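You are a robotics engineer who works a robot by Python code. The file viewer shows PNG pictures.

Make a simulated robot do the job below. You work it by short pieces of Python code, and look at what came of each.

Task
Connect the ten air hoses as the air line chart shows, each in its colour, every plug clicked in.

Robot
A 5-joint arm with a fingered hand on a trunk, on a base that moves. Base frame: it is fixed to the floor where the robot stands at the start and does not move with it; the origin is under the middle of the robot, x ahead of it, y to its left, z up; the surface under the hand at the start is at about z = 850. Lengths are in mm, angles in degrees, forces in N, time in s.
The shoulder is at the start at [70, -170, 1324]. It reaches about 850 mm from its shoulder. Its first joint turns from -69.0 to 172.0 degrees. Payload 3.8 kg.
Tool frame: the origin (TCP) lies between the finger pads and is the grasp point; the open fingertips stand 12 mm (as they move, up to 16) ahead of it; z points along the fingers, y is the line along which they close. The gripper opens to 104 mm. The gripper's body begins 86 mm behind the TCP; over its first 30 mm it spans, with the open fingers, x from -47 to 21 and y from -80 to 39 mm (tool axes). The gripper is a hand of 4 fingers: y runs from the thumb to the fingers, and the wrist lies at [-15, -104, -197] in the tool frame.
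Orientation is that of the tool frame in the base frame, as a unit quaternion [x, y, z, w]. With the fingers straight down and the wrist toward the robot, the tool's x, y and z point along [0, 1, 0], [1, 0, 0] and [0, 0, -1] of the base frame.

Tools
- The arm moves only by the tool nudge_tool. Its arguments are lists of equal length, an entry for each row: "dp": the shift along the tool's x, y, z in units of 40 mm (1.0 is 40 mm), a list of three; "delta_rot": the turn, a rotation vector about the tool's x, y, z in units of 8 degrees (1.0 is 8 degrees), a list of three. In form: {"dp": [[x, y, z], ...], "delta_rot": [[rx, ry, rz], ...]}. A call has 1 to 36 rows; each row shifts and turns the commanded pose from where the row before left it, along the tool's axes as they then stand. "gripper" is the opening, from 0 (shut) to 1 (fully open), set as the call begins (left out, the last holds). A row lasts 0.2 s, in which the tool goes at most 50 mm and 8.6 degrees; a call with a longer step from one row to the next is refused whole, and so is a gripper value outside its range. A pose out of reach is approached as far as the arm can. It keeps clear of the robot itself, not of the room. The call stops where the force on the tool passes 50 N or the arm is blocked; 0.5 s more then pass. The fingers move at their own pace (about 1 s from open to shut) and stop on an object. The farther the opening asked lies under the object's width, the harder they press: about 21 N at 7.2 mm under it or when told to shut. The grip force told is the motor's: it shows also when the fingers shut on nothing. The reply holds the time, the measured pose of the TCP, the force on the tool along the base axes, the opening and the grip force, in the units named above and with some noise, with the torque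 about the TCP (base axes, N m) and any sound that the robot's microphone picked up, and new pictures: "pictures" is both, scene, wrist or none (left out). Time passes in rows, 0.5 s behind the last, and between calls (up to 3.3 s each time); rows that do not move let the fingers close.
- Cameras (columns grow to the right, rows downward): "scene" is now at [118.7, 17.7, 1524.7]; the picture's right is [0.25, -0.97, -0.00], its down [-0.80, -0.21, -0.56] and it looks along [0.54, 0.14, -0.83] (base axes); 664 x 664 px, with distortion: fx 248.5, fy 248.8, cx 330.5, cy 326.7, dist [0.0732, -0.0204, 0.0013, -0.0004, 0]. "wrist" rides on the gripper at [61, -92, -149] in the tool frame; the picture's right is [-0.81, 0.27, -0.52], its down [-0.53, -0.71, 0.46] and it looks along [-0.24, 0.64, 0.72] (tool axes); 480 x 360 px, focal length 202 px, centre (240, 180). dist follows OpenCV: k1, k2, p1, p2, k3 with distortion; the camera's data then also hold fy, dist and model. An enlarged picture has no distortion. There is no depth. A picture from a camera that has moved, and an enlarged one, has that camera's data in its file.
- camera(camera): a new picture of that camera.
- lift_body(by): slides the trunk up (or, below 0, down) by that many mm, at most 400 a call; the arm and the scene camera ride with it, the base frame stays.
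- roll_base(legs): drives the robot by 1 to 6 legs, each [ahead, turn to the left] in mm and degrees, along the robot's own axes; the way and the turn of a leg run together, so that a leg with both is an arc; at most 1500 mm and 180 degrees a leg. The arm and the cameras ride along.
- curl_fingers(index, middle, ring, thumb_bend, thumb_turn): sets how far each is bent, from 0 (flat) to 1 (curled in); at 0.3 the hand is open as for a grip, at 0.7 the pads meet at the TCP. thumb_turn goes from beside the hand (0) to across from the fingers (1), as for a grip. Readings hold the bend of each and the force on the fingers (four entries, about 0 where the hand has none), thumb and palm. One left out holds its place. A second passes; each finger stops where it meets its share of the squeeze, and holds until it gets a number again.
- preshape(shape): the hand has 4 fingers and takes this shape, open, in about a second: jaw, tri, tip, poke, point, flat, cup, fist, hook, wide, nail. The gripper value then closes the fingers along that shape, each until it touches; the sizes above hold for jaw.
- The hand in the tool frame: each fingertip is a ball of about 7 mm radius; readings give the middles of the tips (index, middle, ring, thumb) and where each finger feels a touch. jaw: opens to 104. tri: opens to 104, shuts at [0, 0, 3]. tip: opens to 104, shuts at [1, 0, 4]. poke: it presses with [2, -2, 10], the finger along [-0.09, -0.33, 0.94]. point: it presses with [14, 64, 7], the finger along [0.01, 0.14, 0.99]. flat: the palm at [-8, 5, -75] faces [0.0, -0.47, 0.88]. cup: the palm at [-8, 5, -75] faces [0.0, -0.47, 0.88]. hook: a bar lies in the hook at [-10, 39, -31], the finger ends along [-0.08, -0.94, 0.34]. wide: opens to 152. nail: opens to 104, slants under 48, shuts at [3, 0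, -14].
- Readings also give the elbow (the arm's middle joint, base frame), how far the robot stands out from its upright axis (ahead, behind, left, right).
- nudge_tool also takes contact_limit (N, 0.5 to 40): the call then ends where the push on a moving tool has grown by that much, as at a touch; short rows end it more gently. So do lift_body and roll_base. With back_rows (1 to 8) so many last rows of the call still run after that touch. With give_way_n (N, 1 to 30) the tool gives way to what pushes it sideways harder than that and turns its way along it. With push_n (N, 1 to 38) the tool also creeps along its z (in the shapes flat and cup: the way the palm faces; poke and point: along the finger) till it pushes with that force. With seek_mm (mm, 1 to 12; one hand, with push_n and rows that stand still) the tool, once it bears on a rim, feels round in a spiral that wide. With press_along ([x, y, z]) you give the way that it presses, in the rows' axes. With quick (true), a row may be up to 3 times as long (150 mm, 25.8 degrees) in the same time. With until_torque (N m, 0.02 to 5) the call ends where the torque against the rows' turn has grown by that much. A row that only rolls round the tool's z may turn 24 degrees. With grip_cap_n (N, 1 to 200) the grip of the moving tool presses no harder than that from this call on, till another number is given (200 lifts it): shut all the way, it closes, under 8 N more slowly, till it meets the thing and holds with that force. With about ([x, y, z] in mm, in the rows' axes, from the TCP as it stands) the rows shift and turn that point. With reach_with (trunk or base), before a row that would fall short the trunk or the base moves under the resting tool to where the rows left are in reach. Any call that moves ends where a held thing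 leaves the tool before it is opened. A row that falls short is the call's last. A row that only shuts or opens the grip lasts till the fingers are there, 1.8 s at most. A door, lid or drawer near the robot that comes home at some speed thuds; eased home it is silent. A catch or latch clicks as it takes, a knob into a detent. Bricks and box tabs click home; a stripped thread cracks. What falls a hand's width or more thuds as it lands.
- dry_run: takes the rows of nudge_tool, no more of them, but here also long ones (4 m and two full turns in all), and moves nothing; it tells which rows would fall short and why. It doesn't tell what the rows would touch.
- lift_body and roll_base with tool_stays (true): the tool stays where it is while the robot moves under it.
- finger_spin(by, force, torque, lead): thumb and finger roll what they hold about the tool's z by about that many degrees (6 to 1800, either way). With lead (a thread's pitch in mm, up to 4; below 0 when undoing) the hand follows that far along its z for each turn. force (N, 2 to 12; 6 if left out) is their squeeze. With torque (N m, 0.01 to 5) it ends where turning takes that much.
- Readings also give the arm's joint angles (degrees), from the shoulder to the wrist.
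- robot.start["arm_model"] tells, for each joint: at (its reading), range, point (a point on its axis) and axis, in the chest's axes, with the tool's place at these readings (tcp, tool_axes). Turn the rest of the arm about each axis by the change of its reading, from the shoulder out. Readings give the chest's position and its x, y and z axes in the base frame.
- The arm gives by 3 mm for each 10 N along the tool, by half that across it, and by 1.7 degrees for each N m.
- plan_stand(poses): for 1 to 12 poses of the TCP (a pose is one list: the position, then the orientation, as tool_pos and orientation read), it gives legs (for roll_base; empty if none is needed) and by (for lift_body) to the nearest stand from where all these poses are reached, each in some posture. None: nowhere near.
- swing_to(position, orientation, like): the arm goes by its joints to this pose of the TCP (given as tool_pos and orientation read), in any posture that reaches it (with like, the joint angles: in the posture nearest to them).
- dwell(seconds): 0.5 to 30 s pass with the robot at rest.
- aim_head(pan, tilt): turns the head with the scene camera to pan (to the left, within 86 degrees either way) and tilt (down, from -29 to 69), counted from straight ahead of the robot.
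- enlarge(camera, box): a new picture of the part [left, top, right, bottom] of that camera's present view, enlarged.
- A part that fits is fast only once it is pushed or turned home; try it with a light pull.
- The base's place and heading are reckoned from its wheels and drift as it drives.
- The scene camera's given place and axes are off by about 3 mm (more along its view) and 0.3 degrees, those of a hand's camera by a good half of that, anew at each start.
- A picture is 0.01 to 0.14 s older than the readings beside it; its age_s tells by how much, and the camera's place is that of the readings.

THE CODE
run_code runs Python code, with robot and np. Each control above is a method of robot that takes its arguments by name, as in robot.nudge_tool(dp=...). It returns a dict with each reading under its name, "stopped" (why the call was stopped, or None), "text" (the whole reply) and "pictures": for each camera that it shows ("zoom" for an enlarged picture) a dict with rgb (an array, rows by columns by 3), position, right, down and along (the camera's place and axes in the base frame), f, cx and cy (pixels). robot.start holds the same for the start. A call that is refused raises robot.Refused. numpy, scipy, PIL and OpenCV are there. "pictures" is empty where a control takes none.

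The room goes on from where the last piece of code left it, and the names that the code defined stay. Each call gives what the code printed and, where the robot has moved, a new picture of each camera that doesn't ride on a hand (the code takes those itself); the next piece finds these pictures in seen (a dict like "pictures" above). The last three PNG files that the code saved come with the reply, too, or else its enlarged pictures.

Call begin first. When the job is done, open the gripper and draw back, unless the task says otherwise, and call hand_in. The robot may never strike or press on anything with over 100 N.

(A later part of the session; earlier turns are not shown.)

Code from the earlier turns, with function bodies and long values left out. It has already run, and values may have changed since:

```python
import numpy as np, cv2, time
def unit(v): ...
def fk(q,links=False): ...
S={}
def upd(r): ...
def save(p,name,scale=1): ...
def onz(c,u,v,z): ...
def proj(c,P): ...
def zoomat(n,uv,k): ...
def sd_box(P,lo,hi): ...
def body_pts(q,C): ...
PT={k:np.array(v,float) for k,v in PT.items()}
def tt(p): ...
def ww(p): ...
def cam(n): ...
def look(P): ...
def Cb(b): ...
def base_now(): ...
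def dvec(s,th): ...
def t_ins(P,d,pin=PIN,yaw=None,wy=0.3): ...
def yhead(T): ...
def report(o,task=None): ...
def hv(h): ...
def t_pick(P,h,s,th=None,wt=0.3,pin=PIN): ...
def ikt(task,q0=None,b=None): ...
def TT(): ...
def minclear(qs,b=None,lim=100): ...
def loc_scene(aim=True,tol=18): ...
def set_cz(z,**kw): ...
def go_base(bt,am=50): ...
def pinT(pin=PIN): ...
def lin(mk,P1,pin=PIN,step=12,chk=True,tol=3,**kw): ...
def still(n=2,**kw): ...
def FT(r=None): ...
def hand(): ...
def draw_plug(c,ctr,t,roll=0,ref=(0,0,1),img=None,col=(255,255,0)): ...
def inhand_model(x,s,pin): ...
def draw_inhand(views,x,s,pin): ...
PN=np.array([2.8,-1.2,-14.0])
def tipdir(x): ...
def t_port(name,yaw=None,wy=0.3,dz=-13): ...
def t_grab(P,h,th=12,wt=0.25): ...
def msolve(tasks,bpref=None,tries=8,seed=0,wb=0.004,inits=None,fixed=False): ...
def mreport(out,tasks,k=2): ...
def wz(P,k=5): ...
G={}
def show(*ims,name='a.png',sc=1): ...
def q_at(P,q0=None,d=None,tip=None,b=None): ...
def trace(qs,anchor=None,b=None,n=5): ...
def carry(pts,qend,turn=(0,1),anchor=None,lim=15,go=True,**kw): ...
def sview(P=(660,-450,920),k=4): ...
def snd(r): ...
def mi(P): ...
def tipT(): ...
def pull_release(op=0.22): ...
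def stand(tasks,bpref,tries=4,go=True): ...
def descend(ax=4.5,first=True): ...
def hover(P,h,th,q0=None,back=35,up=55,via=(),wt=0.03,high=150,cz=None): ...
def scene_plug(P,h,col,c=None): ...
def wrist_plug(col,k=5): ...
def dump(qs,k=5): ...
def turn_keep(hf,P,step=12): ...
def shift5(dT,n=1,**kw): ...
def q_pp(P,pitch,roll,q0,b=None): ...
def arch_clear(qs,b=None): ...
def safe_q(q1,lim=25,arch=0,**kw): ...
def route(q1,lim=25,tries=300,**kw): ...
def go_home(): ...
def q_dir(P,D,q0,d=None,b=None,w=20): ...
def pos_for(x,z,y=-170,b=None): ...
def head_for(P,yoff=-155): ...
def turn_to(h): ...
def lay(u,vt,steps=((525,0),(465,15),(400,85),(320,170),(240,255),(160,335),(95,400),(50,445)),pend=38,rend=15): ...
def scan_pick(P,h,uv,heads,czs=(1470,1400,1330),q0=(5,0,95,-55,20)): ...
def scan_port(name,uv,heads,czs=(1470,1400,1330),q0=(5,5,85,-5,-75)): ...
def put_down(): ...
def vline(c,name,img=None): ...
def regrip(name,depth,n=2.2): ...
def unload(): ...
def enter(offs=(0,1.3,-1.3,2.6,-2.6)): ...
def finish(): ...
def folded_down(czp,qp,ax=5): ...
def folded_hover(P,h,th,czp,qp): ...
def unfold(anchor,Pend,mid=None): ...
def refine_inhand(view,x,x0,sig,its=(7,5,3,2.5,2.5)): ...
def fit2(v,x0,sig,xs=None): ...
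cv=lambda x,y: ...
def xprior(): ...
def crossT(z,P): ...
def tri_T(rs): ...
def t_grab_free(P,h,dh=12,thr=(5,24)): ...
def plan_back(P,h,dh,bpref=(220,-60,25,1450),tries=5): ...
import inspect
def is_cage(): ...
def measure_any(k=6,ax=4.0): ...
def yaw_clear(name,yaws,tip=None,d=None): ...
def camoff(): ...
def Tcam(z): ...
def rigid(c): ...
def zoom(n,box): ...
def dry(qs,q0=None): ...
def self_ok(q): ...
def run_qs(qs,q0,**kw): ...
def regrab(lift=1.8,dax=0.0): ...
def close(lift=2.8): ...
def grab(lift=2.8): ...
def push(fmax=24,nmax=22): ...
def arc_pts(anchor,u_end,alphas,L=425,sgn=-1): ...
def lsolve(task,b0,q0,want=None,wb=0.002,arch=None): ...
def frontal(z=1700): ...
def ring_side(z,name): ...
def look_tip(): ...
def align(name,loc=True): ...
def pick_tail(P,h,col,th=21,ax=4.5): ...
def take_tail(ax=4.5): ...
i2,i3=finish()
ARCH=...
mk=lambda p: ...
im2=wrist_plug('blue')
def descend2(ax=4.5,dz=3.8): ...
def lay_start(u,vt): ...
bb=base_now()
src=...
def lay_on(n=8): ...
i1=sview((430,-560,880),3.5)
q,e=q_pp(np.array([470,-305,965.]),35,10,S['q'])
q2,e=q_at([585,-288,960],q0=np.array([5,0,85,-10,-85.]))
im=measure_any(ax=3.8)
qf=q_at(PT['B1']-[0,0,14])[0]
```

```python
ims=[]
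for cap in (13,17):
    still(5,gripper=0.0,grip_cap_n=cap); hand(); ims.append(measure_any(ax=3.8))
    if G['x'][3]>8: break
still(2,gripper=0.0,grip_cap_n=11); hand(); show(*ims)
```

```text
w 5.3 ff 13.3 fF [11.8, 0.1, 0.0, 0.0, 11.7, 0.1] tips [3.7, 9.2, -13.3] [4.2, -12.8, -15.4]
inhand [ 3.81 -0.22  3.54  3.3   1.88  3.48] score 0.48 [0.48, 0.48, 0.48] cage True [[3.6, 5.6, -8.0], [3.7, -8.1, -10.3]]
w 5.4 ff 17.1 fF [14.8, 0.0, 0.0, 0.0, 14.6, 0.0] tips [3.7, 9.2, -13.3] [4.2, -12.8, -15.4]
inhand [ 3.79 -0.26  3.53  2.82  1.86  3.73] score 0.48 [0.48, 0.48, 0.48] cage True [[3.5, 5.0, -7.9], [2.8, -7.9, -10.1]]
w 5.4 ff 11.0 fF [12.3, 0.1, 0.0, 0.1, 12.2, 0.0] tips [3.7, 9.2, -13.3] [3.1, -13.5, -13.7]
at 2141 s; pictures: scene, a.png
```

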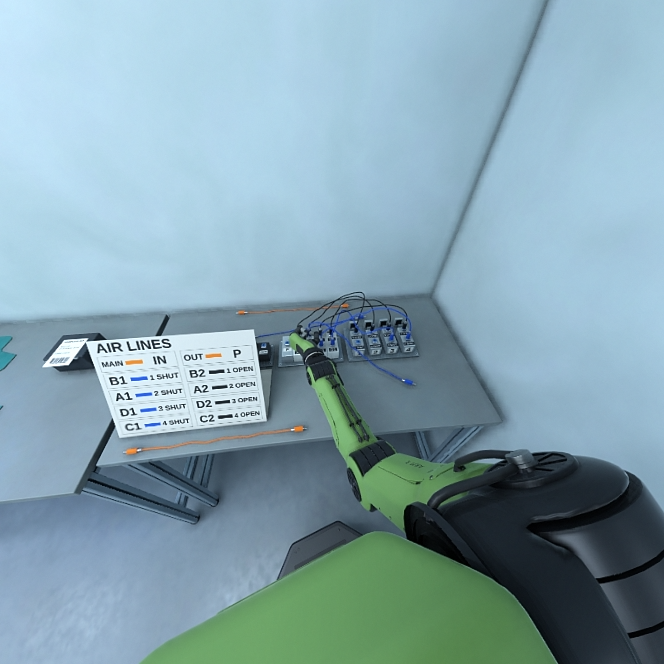

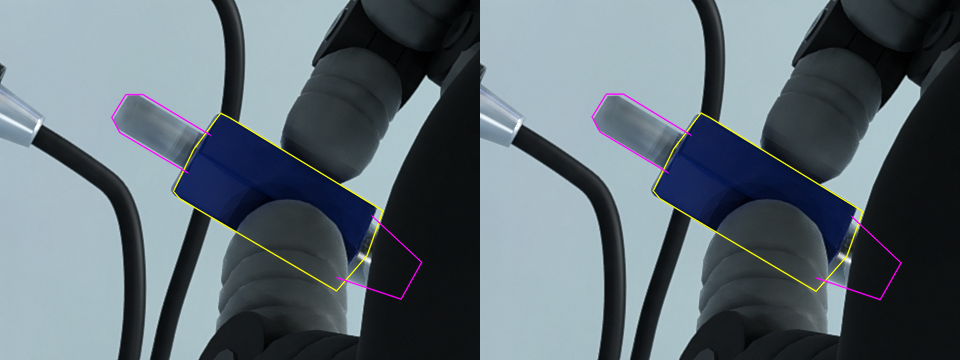

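```python
v=G['v']; outs=[]
for th,sdt in ((3,1.8),(7,5),(11,8)):
    x0=np.array([3.8,-0.3,3.8,th,sdt,0]); x,s=refine_inhand(v,x0,x0,(2,.3,1.0,6,6,8)); outs.append(x); print(x,round(s,3))
c=cam('scene'); zs=zoomat('scene',proj(c,ww(tipT()+[0,0,30])),20); T=TT(); ims=[zs['rgb']]
for x in (outs[0],outs[2]):
    cc,d,ref=inhand_model(x,1,PN); ims.append(draw_plug(zs,T[:3,:3]@cc+T[:3,3],T[:3,:3]@d,x[5],T[:3,:3]@ref))
show(*ims,name='b.png',sc=1.3); show(*[draw_inhand([v],x,1,PN)[0] for x in (outs[0],outs[2])],v[0],sc=1.3)
```

```text
[ 4.55 -0.24  3.81  9.9   6.2   1.64] 0.518
[ 4.61 -0.24  3.78 10.43  6.42  1.75] 0.527
[ 4.65 -0.25  3.8  10.78  6.63  1.49] 0.53
at 2141 s; pictures: b.png, a.png
```

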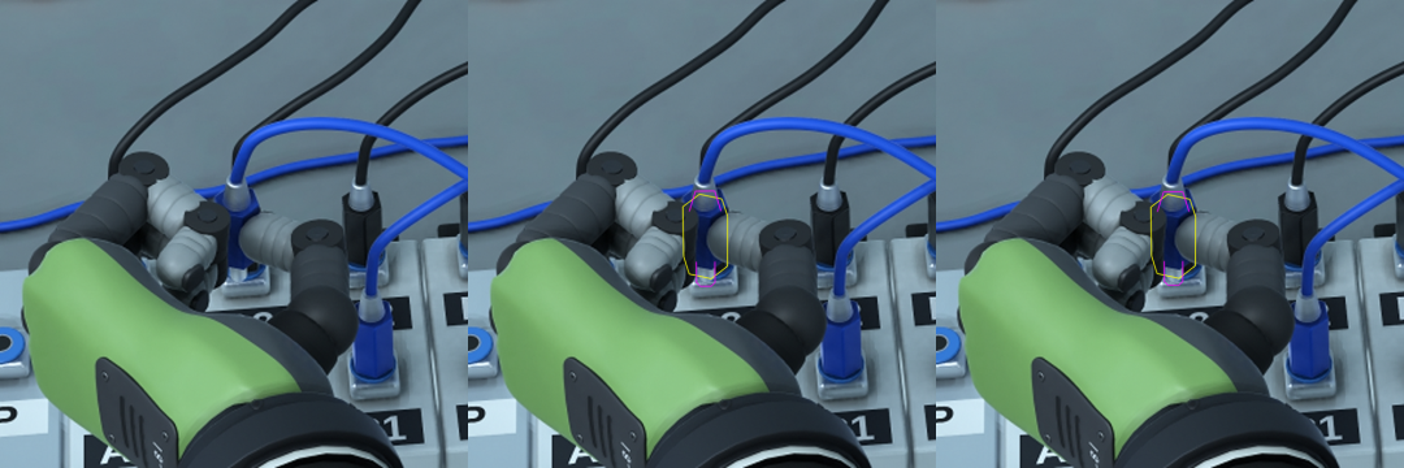

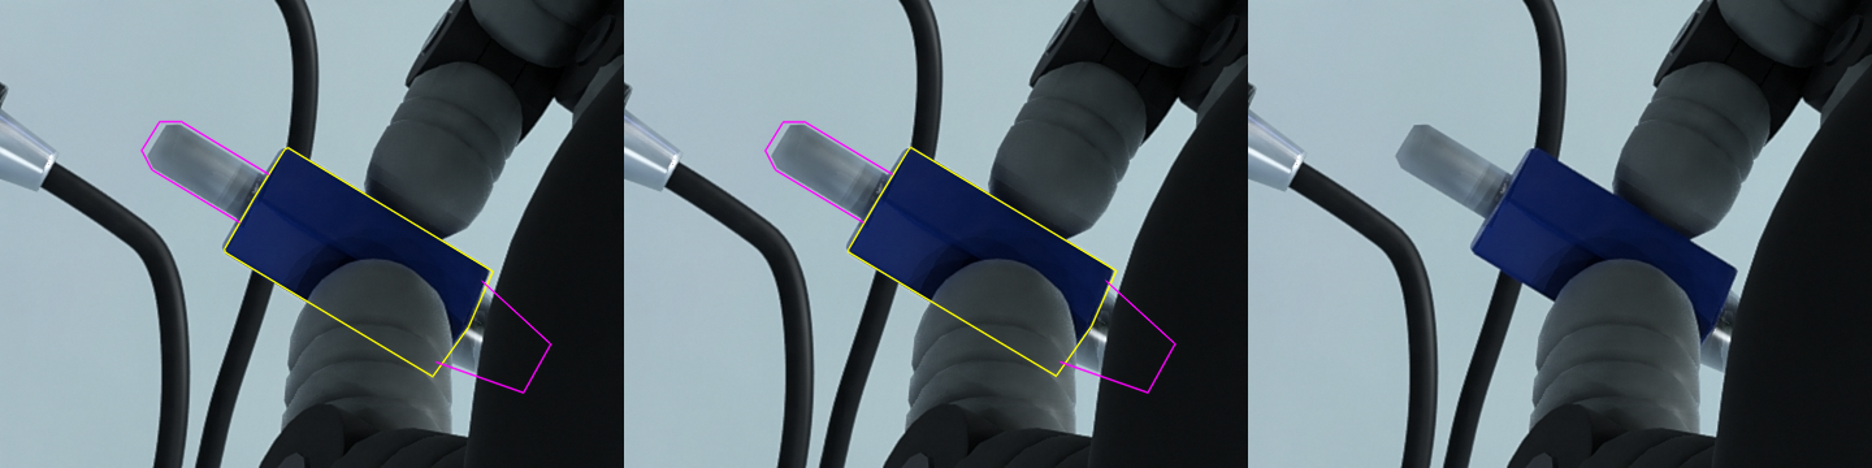

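```python
src='''
def measure_any(k=6,ax=4.0):
    z=wz(pinT(PN+dvec(1,10)*10+[0,0,3]),k); v=(z,TT()); out=[]
    if is_cage(): starts=[([a,-0.3,4.0,11.5,0.7,0],(2,.25,0.7,2.5,3.0,5)) for a in (ax,ax+1.5,ax-1.5)]
    else: starts=[([ax,-0.4,n,th,0.7,ro],(2,.2,2,8,0.6,10)) for n,ro,th in ((4.8,0,12),(1,25,11),(-1,-15,11),(1,10,0))]
    for x0,sg in starts:
        x,s=fit2(v,x0,sg); out.append((s,x))
    s,x=max(out,key=lambda o:o[0]); G['x']=x; G['tip'],G['d']=tipdir(x); G['v']=v
    print('inhand',x,'score %.2f'%s,[round(float(o[0]),2) for o in out],'cage',is_cage())
    return draw_inhand([v],x,1,PN)[0]
def xprior():
    x=G['x']; return np.r_[x[0],x[1],x[2],x[3],x[4],0 if x[2]>3.2 and abs(x[5])<10 else x[5]],(1.5,.35,1.0,2.0,3.0,6)
'''
open('lib48.py','w').write(src); exec(src)
G['x']=np.array([4.6,-0.25,3.8,10.6,6.5,1.5]); G['tip'],G['d']=tipdir(G['x'])
im2=align('B1'); print(S['q']); show(im2,sc=1.4)
```

```text
inhand [ 4.32 -0.27  4.09  9.98  5.95  1.82] score 0.58 [0.58, 0.58, 0.58] cage True
inhand [ 4.3  -0.29  4.06  9.83  5.79  1.83] score 0.55 [0.55, 0.55, 0.55] cage True
frame: n 10 shift [-3.9  -0.97  0.7  -0.14] rms 0.41
final clear {'hand-table': 36, 'hand-blocks': 4, 'self': -1} yh 71
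side -2.0 depth 0.7 z 8.5 ring True sc 0.53 [ 4.42 -0.29  4.12 10.14  5.8   1.72] [ 0. -0. -1.]
[ 20.3  -3.7  55.3   2.8 -92.4]
at 2153 s; pictures: scene, a.png
```

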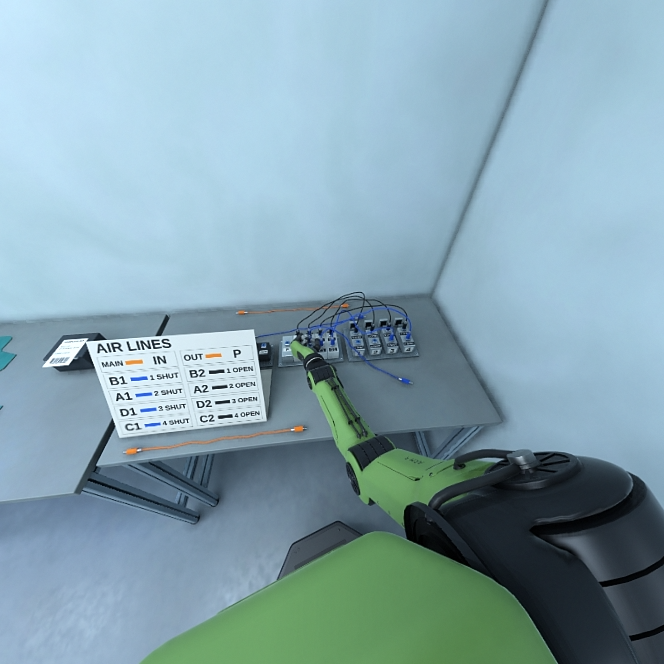

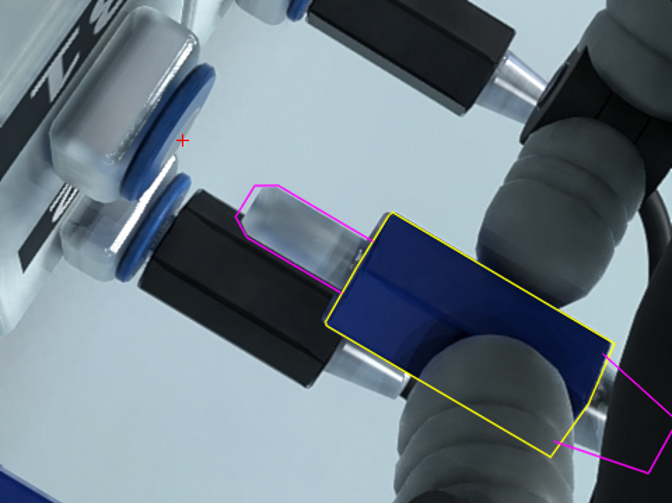

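```python
src='''
def finish(offs=(0,1.3,-1.3,2.6,-2.6)):
    name=G['port']
    if not enter(offs): show(G['img']); raise RuntimeError('not in the hole')
    if not push(fmax=17.5,nmax=12):
        unload(); show(G['img'],vline(wz(PT[name]+[0,0,14],5),name)); raise RuntimeError('no click')
    i2=pull_release(); return i2,wz(PT[name]+[0,0,15],3)
'''
open('lib49.py','w').write(src); exec(src)
i2,i3=finish((1.0,2.3,-0.3,3.6,-1.6)); show(G['img'],i2,i3,sview((560,-450,920),3))
```

```text
side -2.0 depth 0.7 z 8.6 ring True sc 0.53 n 4.1 th 10 tilt 0.3
  side -0.1 depth -1.6 z 1.2 ring True sc 0.50 n 4.1 th 11 tilt 0.9
probe 1.0 depth -3.1 [-0.5   0.33  2.91]
  side -0.0 depth -1.6 z 3.2 ring True sc 0.40 n 4.2 th 10 tilt 0.6
Traceback (most recent call last):
  File "code252", line 10, in <module>
    i2,i3=finish((1.0,2.3,-0.3,3.6,-1.6)); show(G['img'],i2,i3,sview((560,-450,920),3))
          ~~~~~~^^^^^^^^^^^^^^^^^^^^^^^^^
RuntimeError: poor fit or pivoted plug
at 2160 s; pictures: scene, a.png
```

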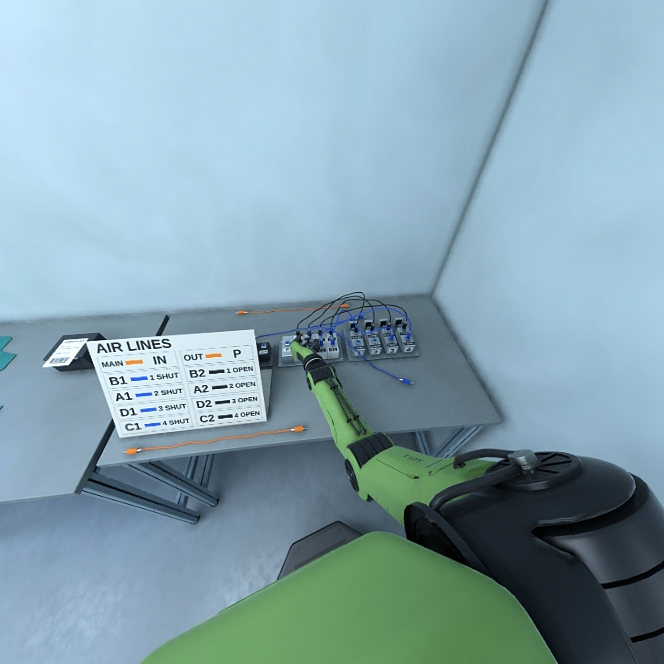

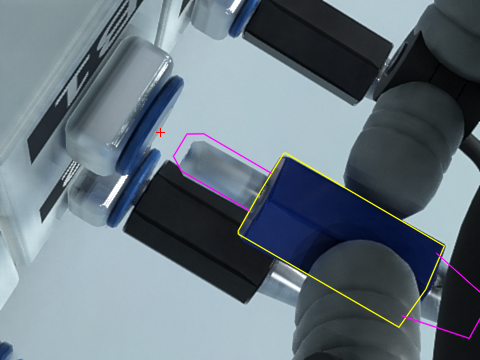

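```python
x0=G['xf'].copy(); x0[0]-=1.0; z=wz(tipT()+[0,0,10],6); x,s=refine_inhand((z,TT()),x0,x0,(0.8,.15,0.3,1.2,1.5,2),its=(4,3,2.5)); print(x,s); G['xf']=G['x']=x; G['tip'],G['d']=tipdir(x)
src=inspect.getsource(enter) if False else open('lib29.py').read()
src=src[src.index('def enter('):src.index('def finish(')].replace('s<0.4 or','s<0.33 or'); open('lib50.py','w').write(src); exec(src)
i2,i3=finish((2.3,-0.3,3.6,-1.6,1.0)); show(G['img'],i2,i3,sview((560,-450,920),3))
```

```text
[ 3.62 -0.31  4.16 11.    4.42  2.21] 0.5377534570569644
  side -0.7 depth -1.6 z 4.1 ring True sc 0.54 n 4.1 th 11 tilt 2.0
  side 0.2 depth -3.1 z 0.5 ring True sc 0.53 n 4.2 th 11 tilt 2.2
probe 2.3 depth -6.2 [ 0.09 -0.15  0.83]
['heard: snap']
-5.4:3(0,-0) -8.1:4(-0,-1) -8.3:7(-1,-1) -8.9:8(-1,-1) -10.8:10(-2,-1) -11.3:12(-1,-2) -10.6:13(-1,-1) -11.0:14(-2,-1) -12.5:14(-2,-1) -16.8:12(-1,-1) grip 4.7 21.0 [[2.8, 4.3, -8.3], None, None, [2.1, -8.0, -9.9]]
pull [ 1.84  0.05 -3.88] rose 2.0 []
away [-0.41  0.07 -0.1 ]
at 2185 s; pictures: scene, a.png
```

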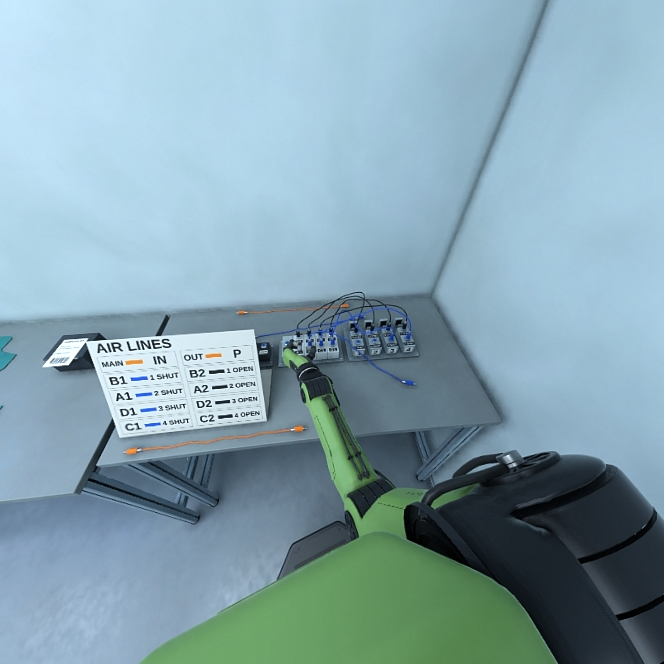

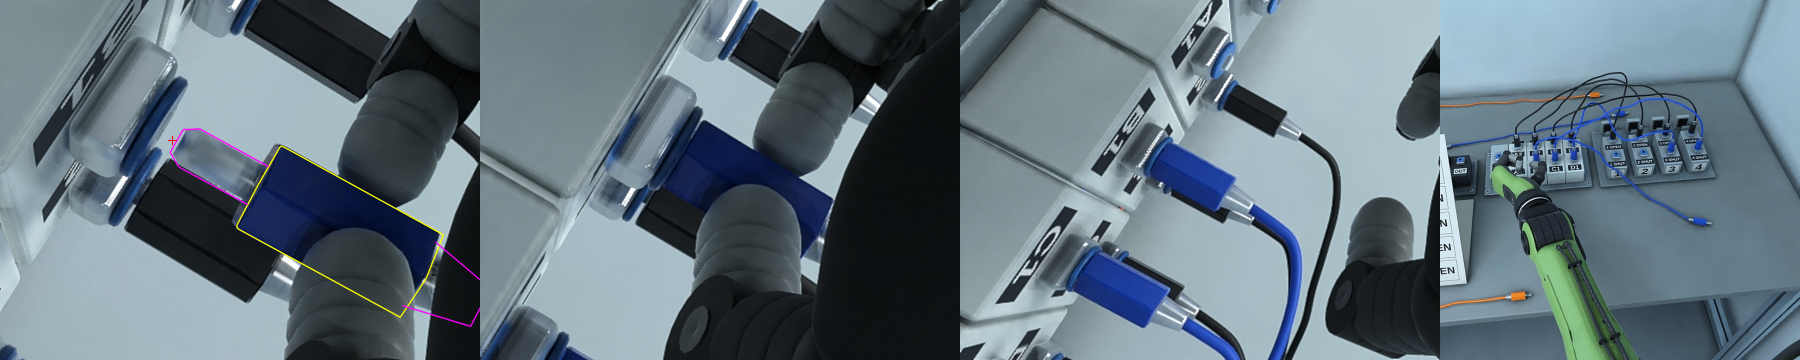

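```python
src=open('lib38.py').read(); src=src[:src.index('def align')].replace('prior=(8,8,1.0,0.3)','prior=(0.8,0.8,0.12,0.08)'); open('lib51.py','w').write(src); exec(src)
c=cam('scene'); P0=tt(onz(c,408,382,856.5)); P,h,im=scene_plug(P0,-120,'blue',c)
go_home(); route(np.array([15,5,130,-85,0.]))
yaw_clear('1S',(30,45,60,75,90))
tks=[t_grab(P,h,18),t_port('1S')]
o=msolve(tks,bpref=(130,-330,-3,1440),tries=4); mreport(o,tks,2); x=o[0]; print('arch',arch_clear([x[2][0][1]],np.r_[x[1],x[2][0][0]])); show(im)
```

```text
scene plug [ 488.15 -607.2   856.5 ] -108.0 0.63
30 [([13, 29, -83], np.float64(1.0)), ([3, -14, -13], np.float64(8.0)), ([3, 14, -13], np.float64(10.4))]
45 [([3, -14, -13], np.float64(8.0)), ([3, 14, -13], np.float64(10.4)), ([2, -26, -15], np.float64(15.0))]
60 [([3, -14, -13], np.float64(8.0)), ([3, 14, -13], np.float64(10.4)), ([2, -26, -15], np.float64(15.0))]
75 [([3, -14, -13], np.float64(8.0)), ([3, 14, -13], np.float64(10.4)), ([2, -26, -15], np.float64(15.0))]
90 [([3, -14, -13], np.float64(8.0)), ([3, 14, -13], np.float64(10.4)), ([2, -26, -15], np.float64(15.0))]
cost 2.3 b [  16. -317.    3. 1370.] q [  46.   11.   22. -108. -163.] yh 162 err 0.3 {'hand-table': 0, 'arm-blocks': 35} {}
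cost 2.3 b [  16. -317.    3. 1349.] q [  5.  -4.  84.  -8. -87.] yh 56 err 0.0 {'hand-blocks': 9, 'self': 9} {}

cost 2.4 b [  79. -308.    1. 1442.] q [  38.   10.   22. -100. -163.] yh 162 err 0.3 {'hand-table': 0, 'arm-blocks': 35} {}
cost 2.4 b [  79. -308.    1. 1475.] q [  3.  -4.  59.  19. -88.] yh 55 err 0.0 {'hand-blocks': 9, 'self': 9} {}

arch -28.016078444888876
at 2192 s; pictures: scene, a.png
```

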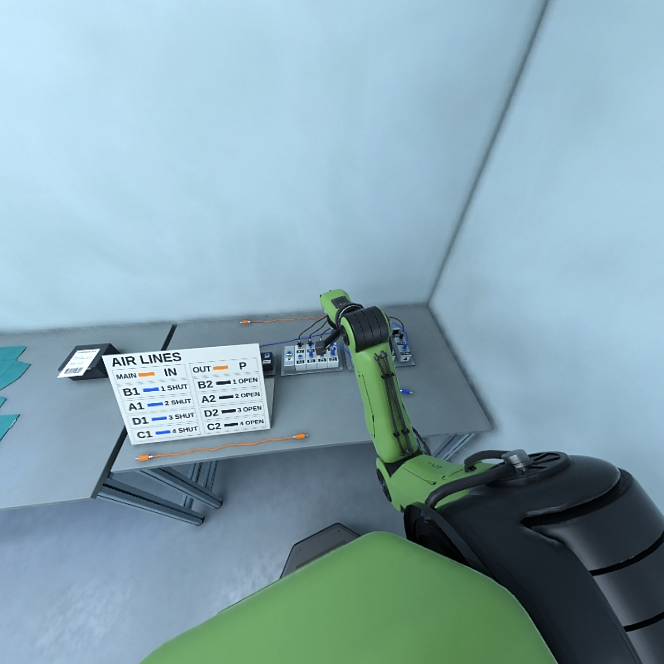

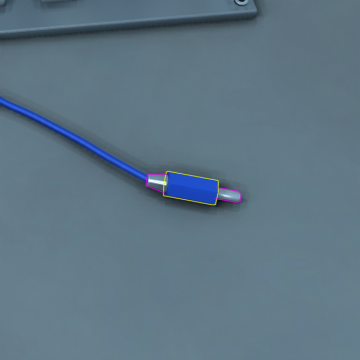

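```python
tk=t_grab(P,h,16); o=msolve([tk],bpref=(110,-370,3,1440),tries=3); mreport(o,[tk],1); scan_port('1S',o[0][1][:2],(6,10,14),czs=(1470,),q0=(0,0,70,10,-85))
go_base(o[0][1]); c=loc_scene(); im=pick_tail(P,h,'blue',th=16); show(im,sview((620,-520,950),3),cam('wrist'))
```

```text
cost 0.5 b [ 144. -370.   -1. 1470.] q [  20.    3.   49. -108. -160.] yh 162 err 0.2 {'hand-table': 0, 'arm-blocks': 38} {}

cost 0.0 b [ 144. -370.    6. 1470.] q [-10.  -8.  73.  18. -92.] yh 58 err 0.0 {'hand-blocks': 9, 'self': -3} {}
cost 0.0 b [ 144. -370.   10. 1470.] q [-12.  -4.  76.  18. -87.] yh 62 err 0.0 {'hand-blocks': 9, 'self': 0} {}
cost 0.0 b [ 144. -370.   14. 1470.] q [-14.   0.  78.  18. -83.] yh 67 err 0.0 {'hand-blocks': 9, 'self': 3} {}
legs [[0.0, -33.0], [216.0, 0.0], [0.0, 16.0]]
base [ 145.43 -369.78   -0.81 1476.83]
frame: n 6 shift [ 4.9   1.9  -0.05  0.23] rms 0.06
cost 0.5 b [ 140. -369.   -1. 1475.] q [  21.    3.   45. -106. -160.] yh 162 err 0.2 {'hand-table': 0, 'arm-blocks': 38} {}

1475.4386109563277 [  21.57    3.03   44.8  -105.92 -160.03]
hover [  31.38   -0.05   33.32 -115.   -150.04] 11.772133179216535
[14.4  32.64 52.44]
wrist plug [ 482.36 -608.73  856.5 ] -108.3 0.59 moved [-5.79 -1.52  0.  ]
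at 2207 s; pictures: scene, a.png
```

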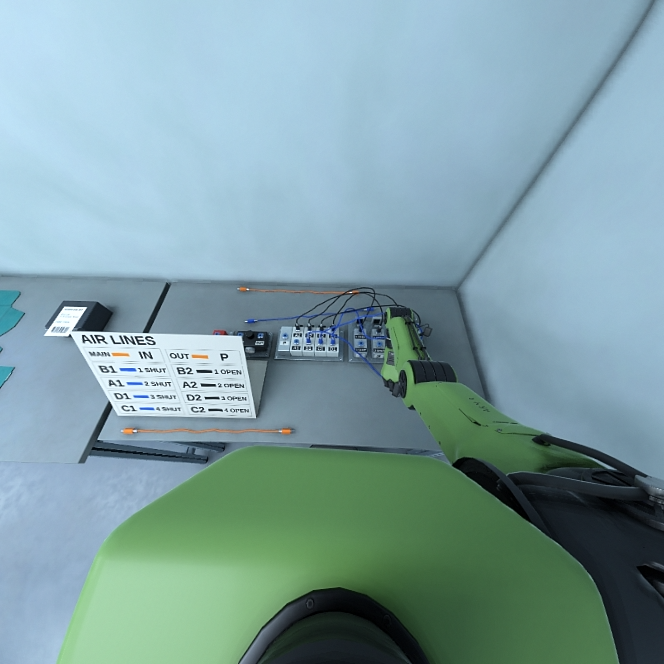

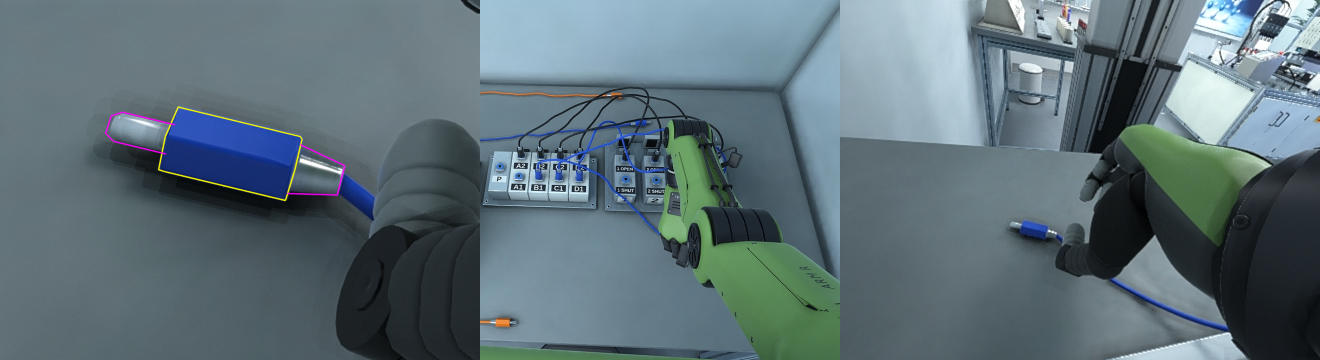

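```python
im=take_tail(); set_cz(1478)
q,e=q_pp(np.array([515,-615,945.]),25,-135,np.array([-5,5,100,-75,-125.])); print(q); carry([],q,anchor='B1'); hand()
q2,e=q_at([555,-622,905],q0=np.array([-15,10,90,5,-70.])); print(q2); carry([],q2,anchor='B1'); hand(); i1=sview((620,-450,950),3.5)
ims=[]
for hd,Pk in ((5,[570,-580,915]),(11,[580,-535,925]),(14,[595,-490,930])):
    turn_keep(hd,np.array(Pk,float),step=6.5); ims.append(sview((620,-420,970),3.5))
hand(); show(i1,*ims,sc=1.2)
```

```text
grasp posture [  19.27    2.91   50.65 -109.57 -159.45] 0.012224086454420025
Traceback (most recent call last):
  File "code256", line 1, in <module>
    im=take_tail(); set_cz(1478)
RuntimeError: path not clear {'hand-table': 11, 'arm-blocks': 48, 'hand-blocks': 37, 'self': 24} arch -68
at 2207 s; pictures: none, as the robot has not moved
```

```python
czp,qp=G['tail']; b=base_now()
for nm,q in (('now',S['q']),('grasp',np.array([19.27,2.91,50.65,-109.57,-159.45]))):
    A_,H_,T_=body_pts(q,Cb(b)); B=np.vstack([A_,H_]); dm=np.min([sd_box(B[:,:3],lo,hi)-B[:,3] for lo,hi in ARCH],0); i=np.argsort(dm)[:3]; print(nm,B[i].round(0),dm[i].round(0))
save(sview((640,-560,1020),6),'a.png')
```

```text
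now [[ 653. -547. 1054.   50.]
 [ 619. -547. 1075.   50.]
 [ 622. -547. 1028.   40.]] [-66. -38. -32.]
grasp [[ 603. -574. 1041.   50.]
 [ 577. -574. 1010.   40.]
 [ 566. -572. 1059.   50.]] [-23.   6.  14.]
at 2207 s; pictures: a.png
```

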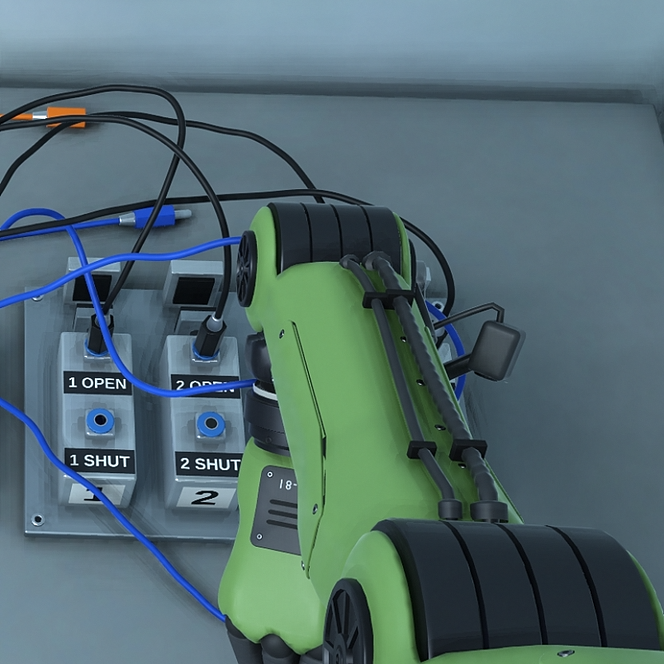

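```python
b=base_now(); b[3]=czp; Pg=G['P']-hv(G['h'])*4.5
qg,e=ikt(t_pick(Pg+[0,0,12],G['h'],1,G['th'],wt=0.03,pin=PN),qp+[-2,0,6,-4,0],b); safe_q(qg,lim=8,arch=-70,contact_limit=4); print(FT())
set_cz(S['C'][2,3]-(pinT(PN)[2]-Pg[2]-13),contact_limit=5); descend(ax=4.5,first=False); im=grab(); still(8,gripper=0.0,grip_cap_n=10); hand()
show(im,sview((620,-500,980),4))
```

```text
[-0.04 -0.85  0.5 ]
above [0.23 0.68 8.71] theta 15.4 y [-0.95  0.31  0.  ] want [-0.95  0.31  0.  ]
down [ 0.22 -0.37  0.32] [-0.58 -0.84  2.81] [0.4, 0.0, 0.0, 0.1, 3.3, 0.0] [[-1.6, 14.3, -8.2], None, None, [-2.1, -22.5, -8.2]]
close at [-1.22  1.27  2.22] [-0.31 -0.18 -0.14]
w 7.4 ff 8.1 fF [8.3, 0.1, 0.0, 0.1, 8.6, 0.0] tips [4.4, 9.0, -14.2] [3.5, -13.4, -15.0]
w 6.3 ff 10.0 fF [9.7, 0.0, 0.0, 0.0, 9.3, 0.1] tips [4.5, 9.2, -12.8] [3.5, -13.4, -15.0]
inhand [ 4.62 -0.04  2.97 12.28 -0.86 -1.56] score 0.49 [0.49, 0.49, 0.49] cage True
w 6.3 ff 10.2 fF [9.6, 0.0, 0.1, 0.1, 9.4, 0.1] tips [4.5, 9.2, -12.8] [3.5, -13.4, -15.0]
at 2223 s; pictures: scene, a.png
```

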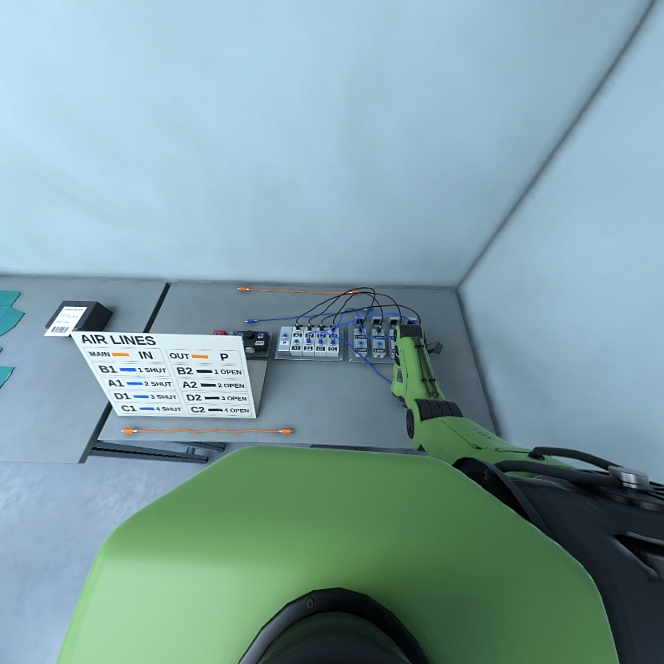

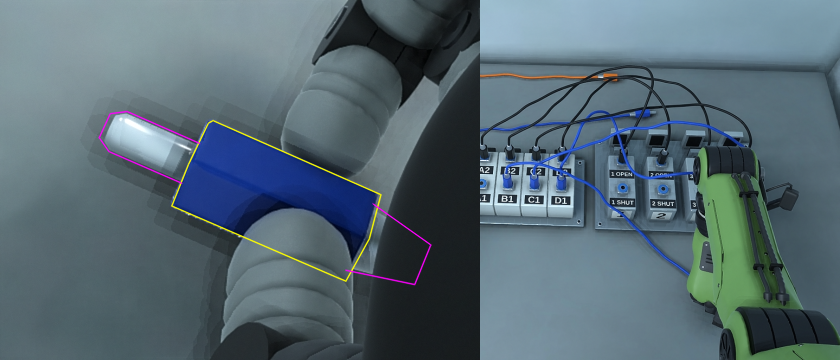

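```python
still(2,gripper=0.0,grip_cap_n=9); set_cz(1478)
q,e=q_pp(np.array([512,-620,945.]),25,-135,np.array([-5,5,100,-75,-125.])); print(q); carry([],q,anchor='B1'); hand()
q2,e=q_at([552,-625,908],q0=np.array([-15,10,90,5,-70.])); print(q2); carry([],q2,anchor='B1'); hand(); i1=sview((620,-450,950),3.5)
ims=[]
for hd,Pk in ((5,[565,-580,918]),(11,[575,-535,925]),(15,[595,-490,930])):
    turn_keep(hd,np.array(Pk,float),step=6.5); ims.append(sview((620,-420,970),3.5))
hand(); show(i1,*ims,sc=1.2)
```

```text
[ -17.53    5.84  109.85  -67.32 -135.  ]
carry rows 17 poserr 0 anchor 356 {'hand-table': 16, 'arm-blocks': 66, 'hand-blocks': 60, 'self': 21}
w 7.1 ff 3.9 fF [4.9, 0.0, 0.0, 0.1, 4.5, 0.0] tips [4.3, 9.0, -13.5] [1.2, -14.5, -15.1]
[-21.28   8.36  83.09  19.04 -73.96]
carry rows 16 poserr 0 anchor 364 {'arm-table': 93, 'hand-table': 42, 'hand-blocks': 50, 'self': 17}
w 7.1 ff 3.8 fF [5.1, 0.0, 0.0, 0.0, 5.0, 0.0] tips [4.1, 9.8, -12.6] [2.9, -13.8, -14.7]
[ 139.3  -369.24    5.03 1476.48] [ 575.23 -578.46  907.02] [-24.2   9.1  87.3  17.5 -73.4] yh 59
[ 139.12 -369.16   11.17 1476.48] [ 586.33 -533.76  917.72] [-26.5   9.5  90.1  17.1 -73.2] yh 66
[ 140.85 -369.69   14.96 1475.98] [ 584.47 -505.42  924.24] [-24.8   7.1  90.8  15.2 -75.3] yh 69
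w 7.1 ff 3.7 fF [5.1, 0.0, 0.0, 0.0, 5.1, 0.1] tips [4.1, 9.8, -12.6] [2.9, -13.8, -14.7]
at 2237 s; pictures: scene, a.png
```

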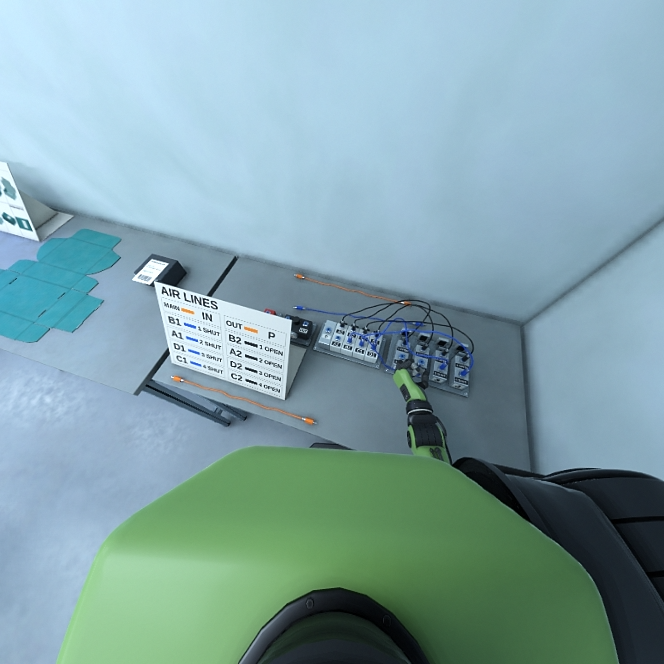

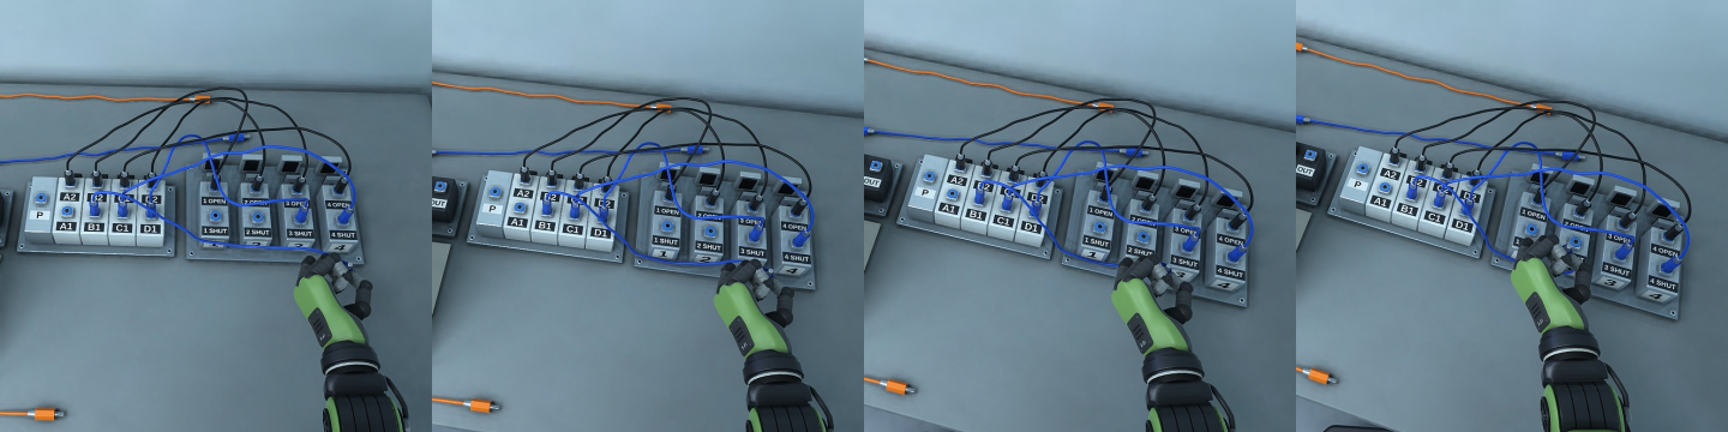

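```python
c=loc_scene(); im=measure_any(ax=4.6); save(cam('wrist'),'b.png',2); show(im,sview((610,-420,930),7),sc=1.7)
```

```text
frame: n 6 shift [ 0.21 -0.31 -0.04 -0.05] rms 0.04
inhand [ 4.86 -0.14  3.38 12.44  0.78  0.11] score 0.53 [0.53, 0.53, 0.53] cage True
at 2239 s; pictures: scene, b.png, a.png
```

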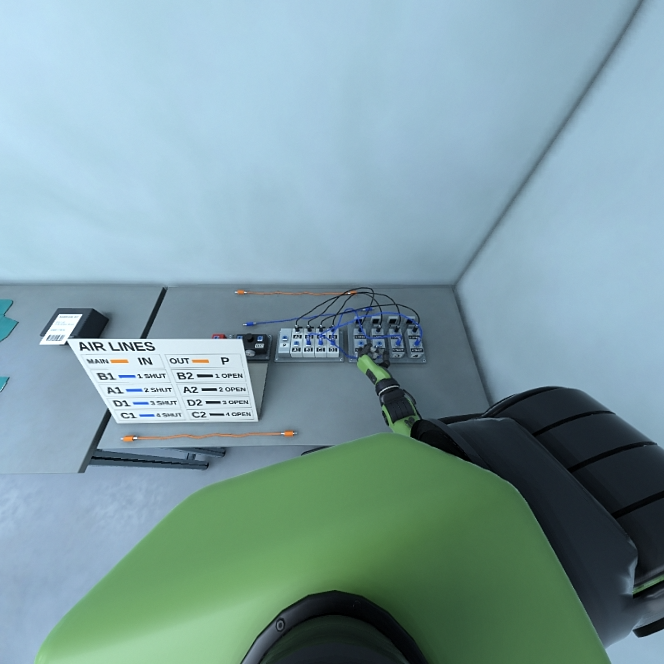

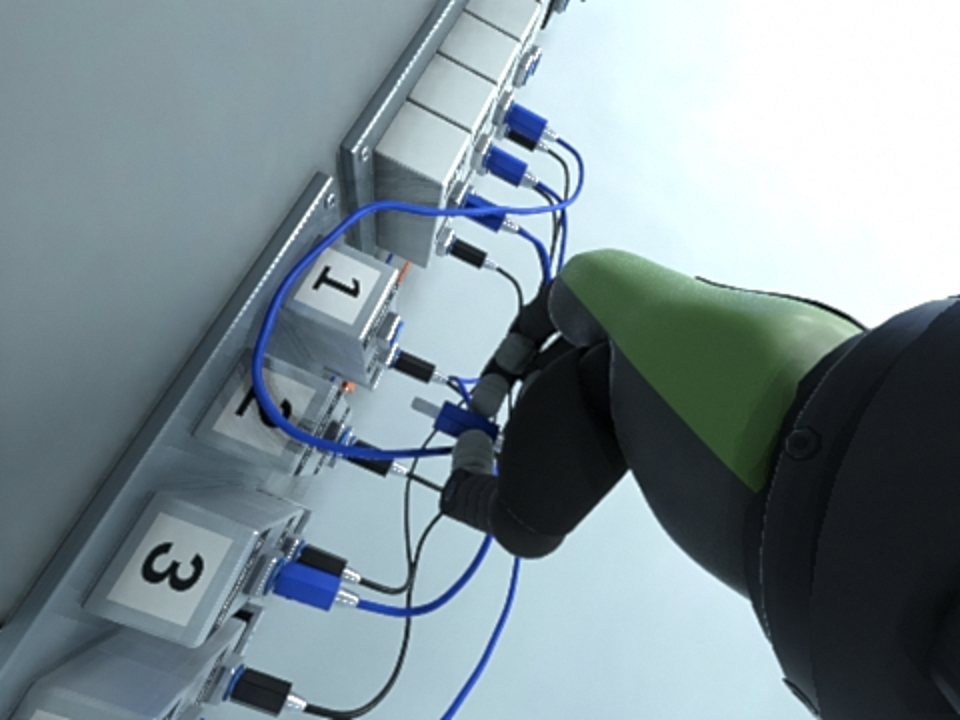

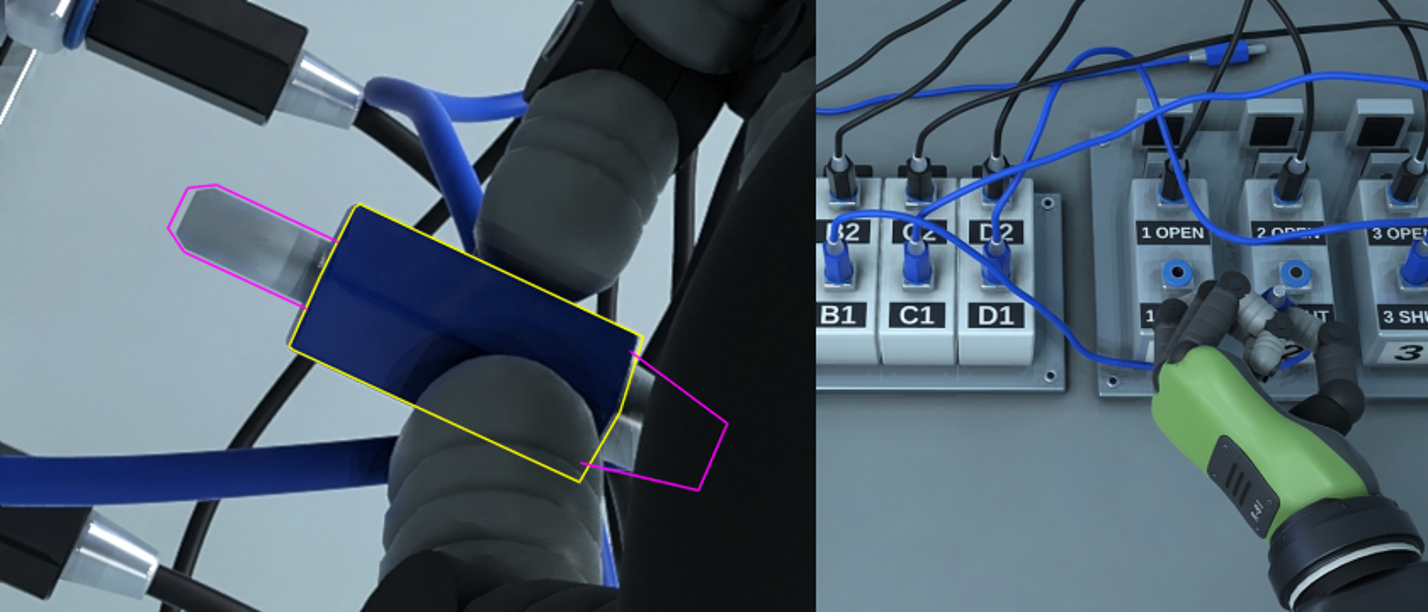

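```python
A=PT['B1']+[0,0,26]; lin(mi,[560,-560,935],pin=G['tip']); lin(mi,[552,-615,930],pin=G['tip'])
dirn=unit(np.array([530,-660,950.])-A); Pn=A+dirn*(412+7)
qb,e,d=q_dir(Pn,dirn*[1,1,0]+[0,0,0.1],np.array([-15,20,100,-55,-140.]),d=G['d']); print(Pn,qb,e,d,minclear([qb]),arch_clear([qb]))
carry([],qb); upd(robot.dwell(seconds=0.6)); print(FT()); hand(); i1=sview((590,-480,930),3.5)
qc,e=q_at([540,-645,890],q0=np.array([-25,25,80,25,-60.])); print(qc,np.linalg.norm(np.array([540,-645,929])-A)); carry([],qc); hand(); upd(robot.dwell(seconds=0.6)); print(FT())
show(i1,sview((590,-480,930),3.5),cam('wrist'),sc=1.4)
```

```text
[ 525.9  -674.35  950.48] [ -21.7    24.88  108.45  -82.74 -131.25] 0.0 [-0.27 -0.96  0.1 ] {'hand-table': 66, 'hand-blocks': 91} 70.97715978658081
carry rows 20 poserr 0 anchor 0 {'hand-table': 58, 'hand-blocks': 71, 'arm-wall': 70}
[ 0.06  0.05 -0.21]
w 7.1 ff 3.9 fF [5.2, 0.0, 0.0, 0.0, 5.0, 0.0] tips [4.1, 9.8, -12.6] [2.9, -13.8, -14.7]
[-30.73  27.08  71.36  41.07 -59.62] 386.80471817184446
carry rows 20 poserr 0 anchor 0 {'arm-table': 79, 'hand-table': 27, 'hand-blocks': 65, 'arm-wall': 76}
w 7.1 ff 4.4 fF [5.1, 0.1, 0.1, 0.0, 5.0, 0.1] tips [4.1, 9.8, -12.6] [2.9, -13.8, -14.7]
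[-0.07  0.37 -0.22]
at 2252 s; pictures: scene, a.png
```

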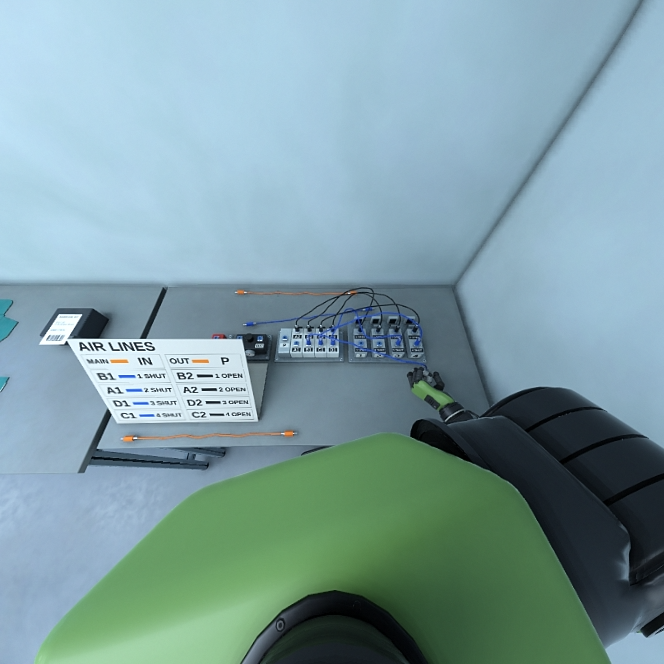

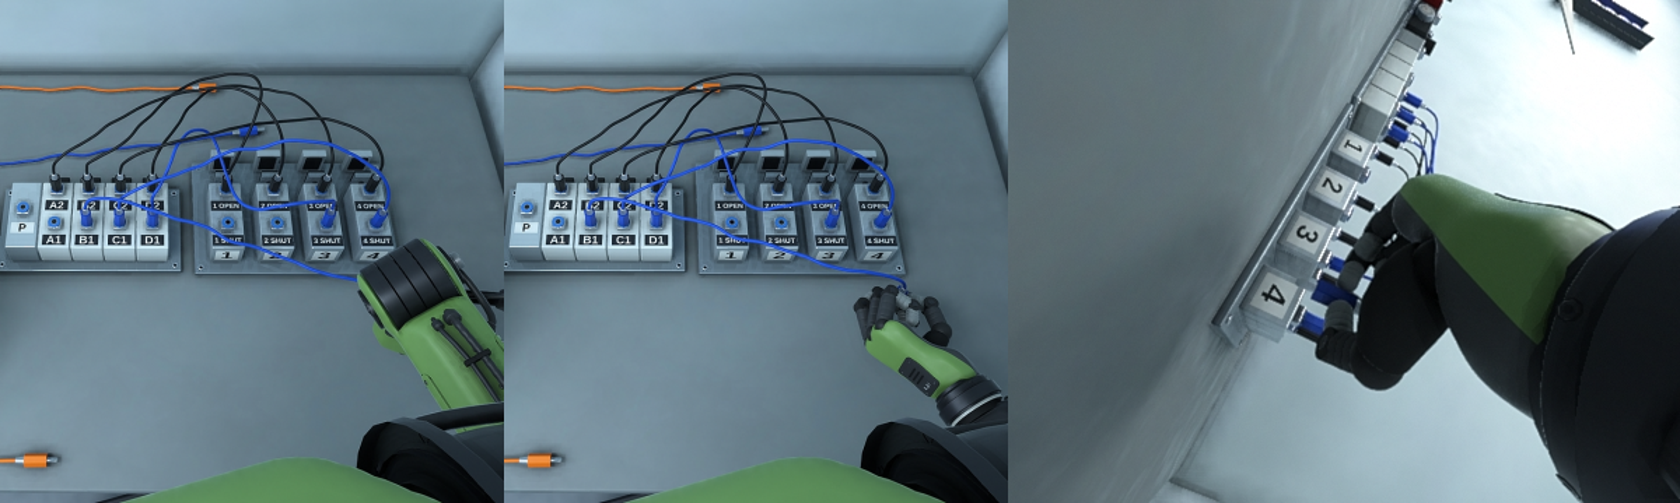

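```python
ims=[]
for Pk in ([560,-590,895],[575,-540,905],[590,-490,922]):
    lin(mi,Pk,pin=G['tip'],step=8); ims.append(sview((620,-420,970),4))
show(*ims,cam('wrist'),sc=1.2)
```

```text
at 2258 s; pictures: scene, a.png
```

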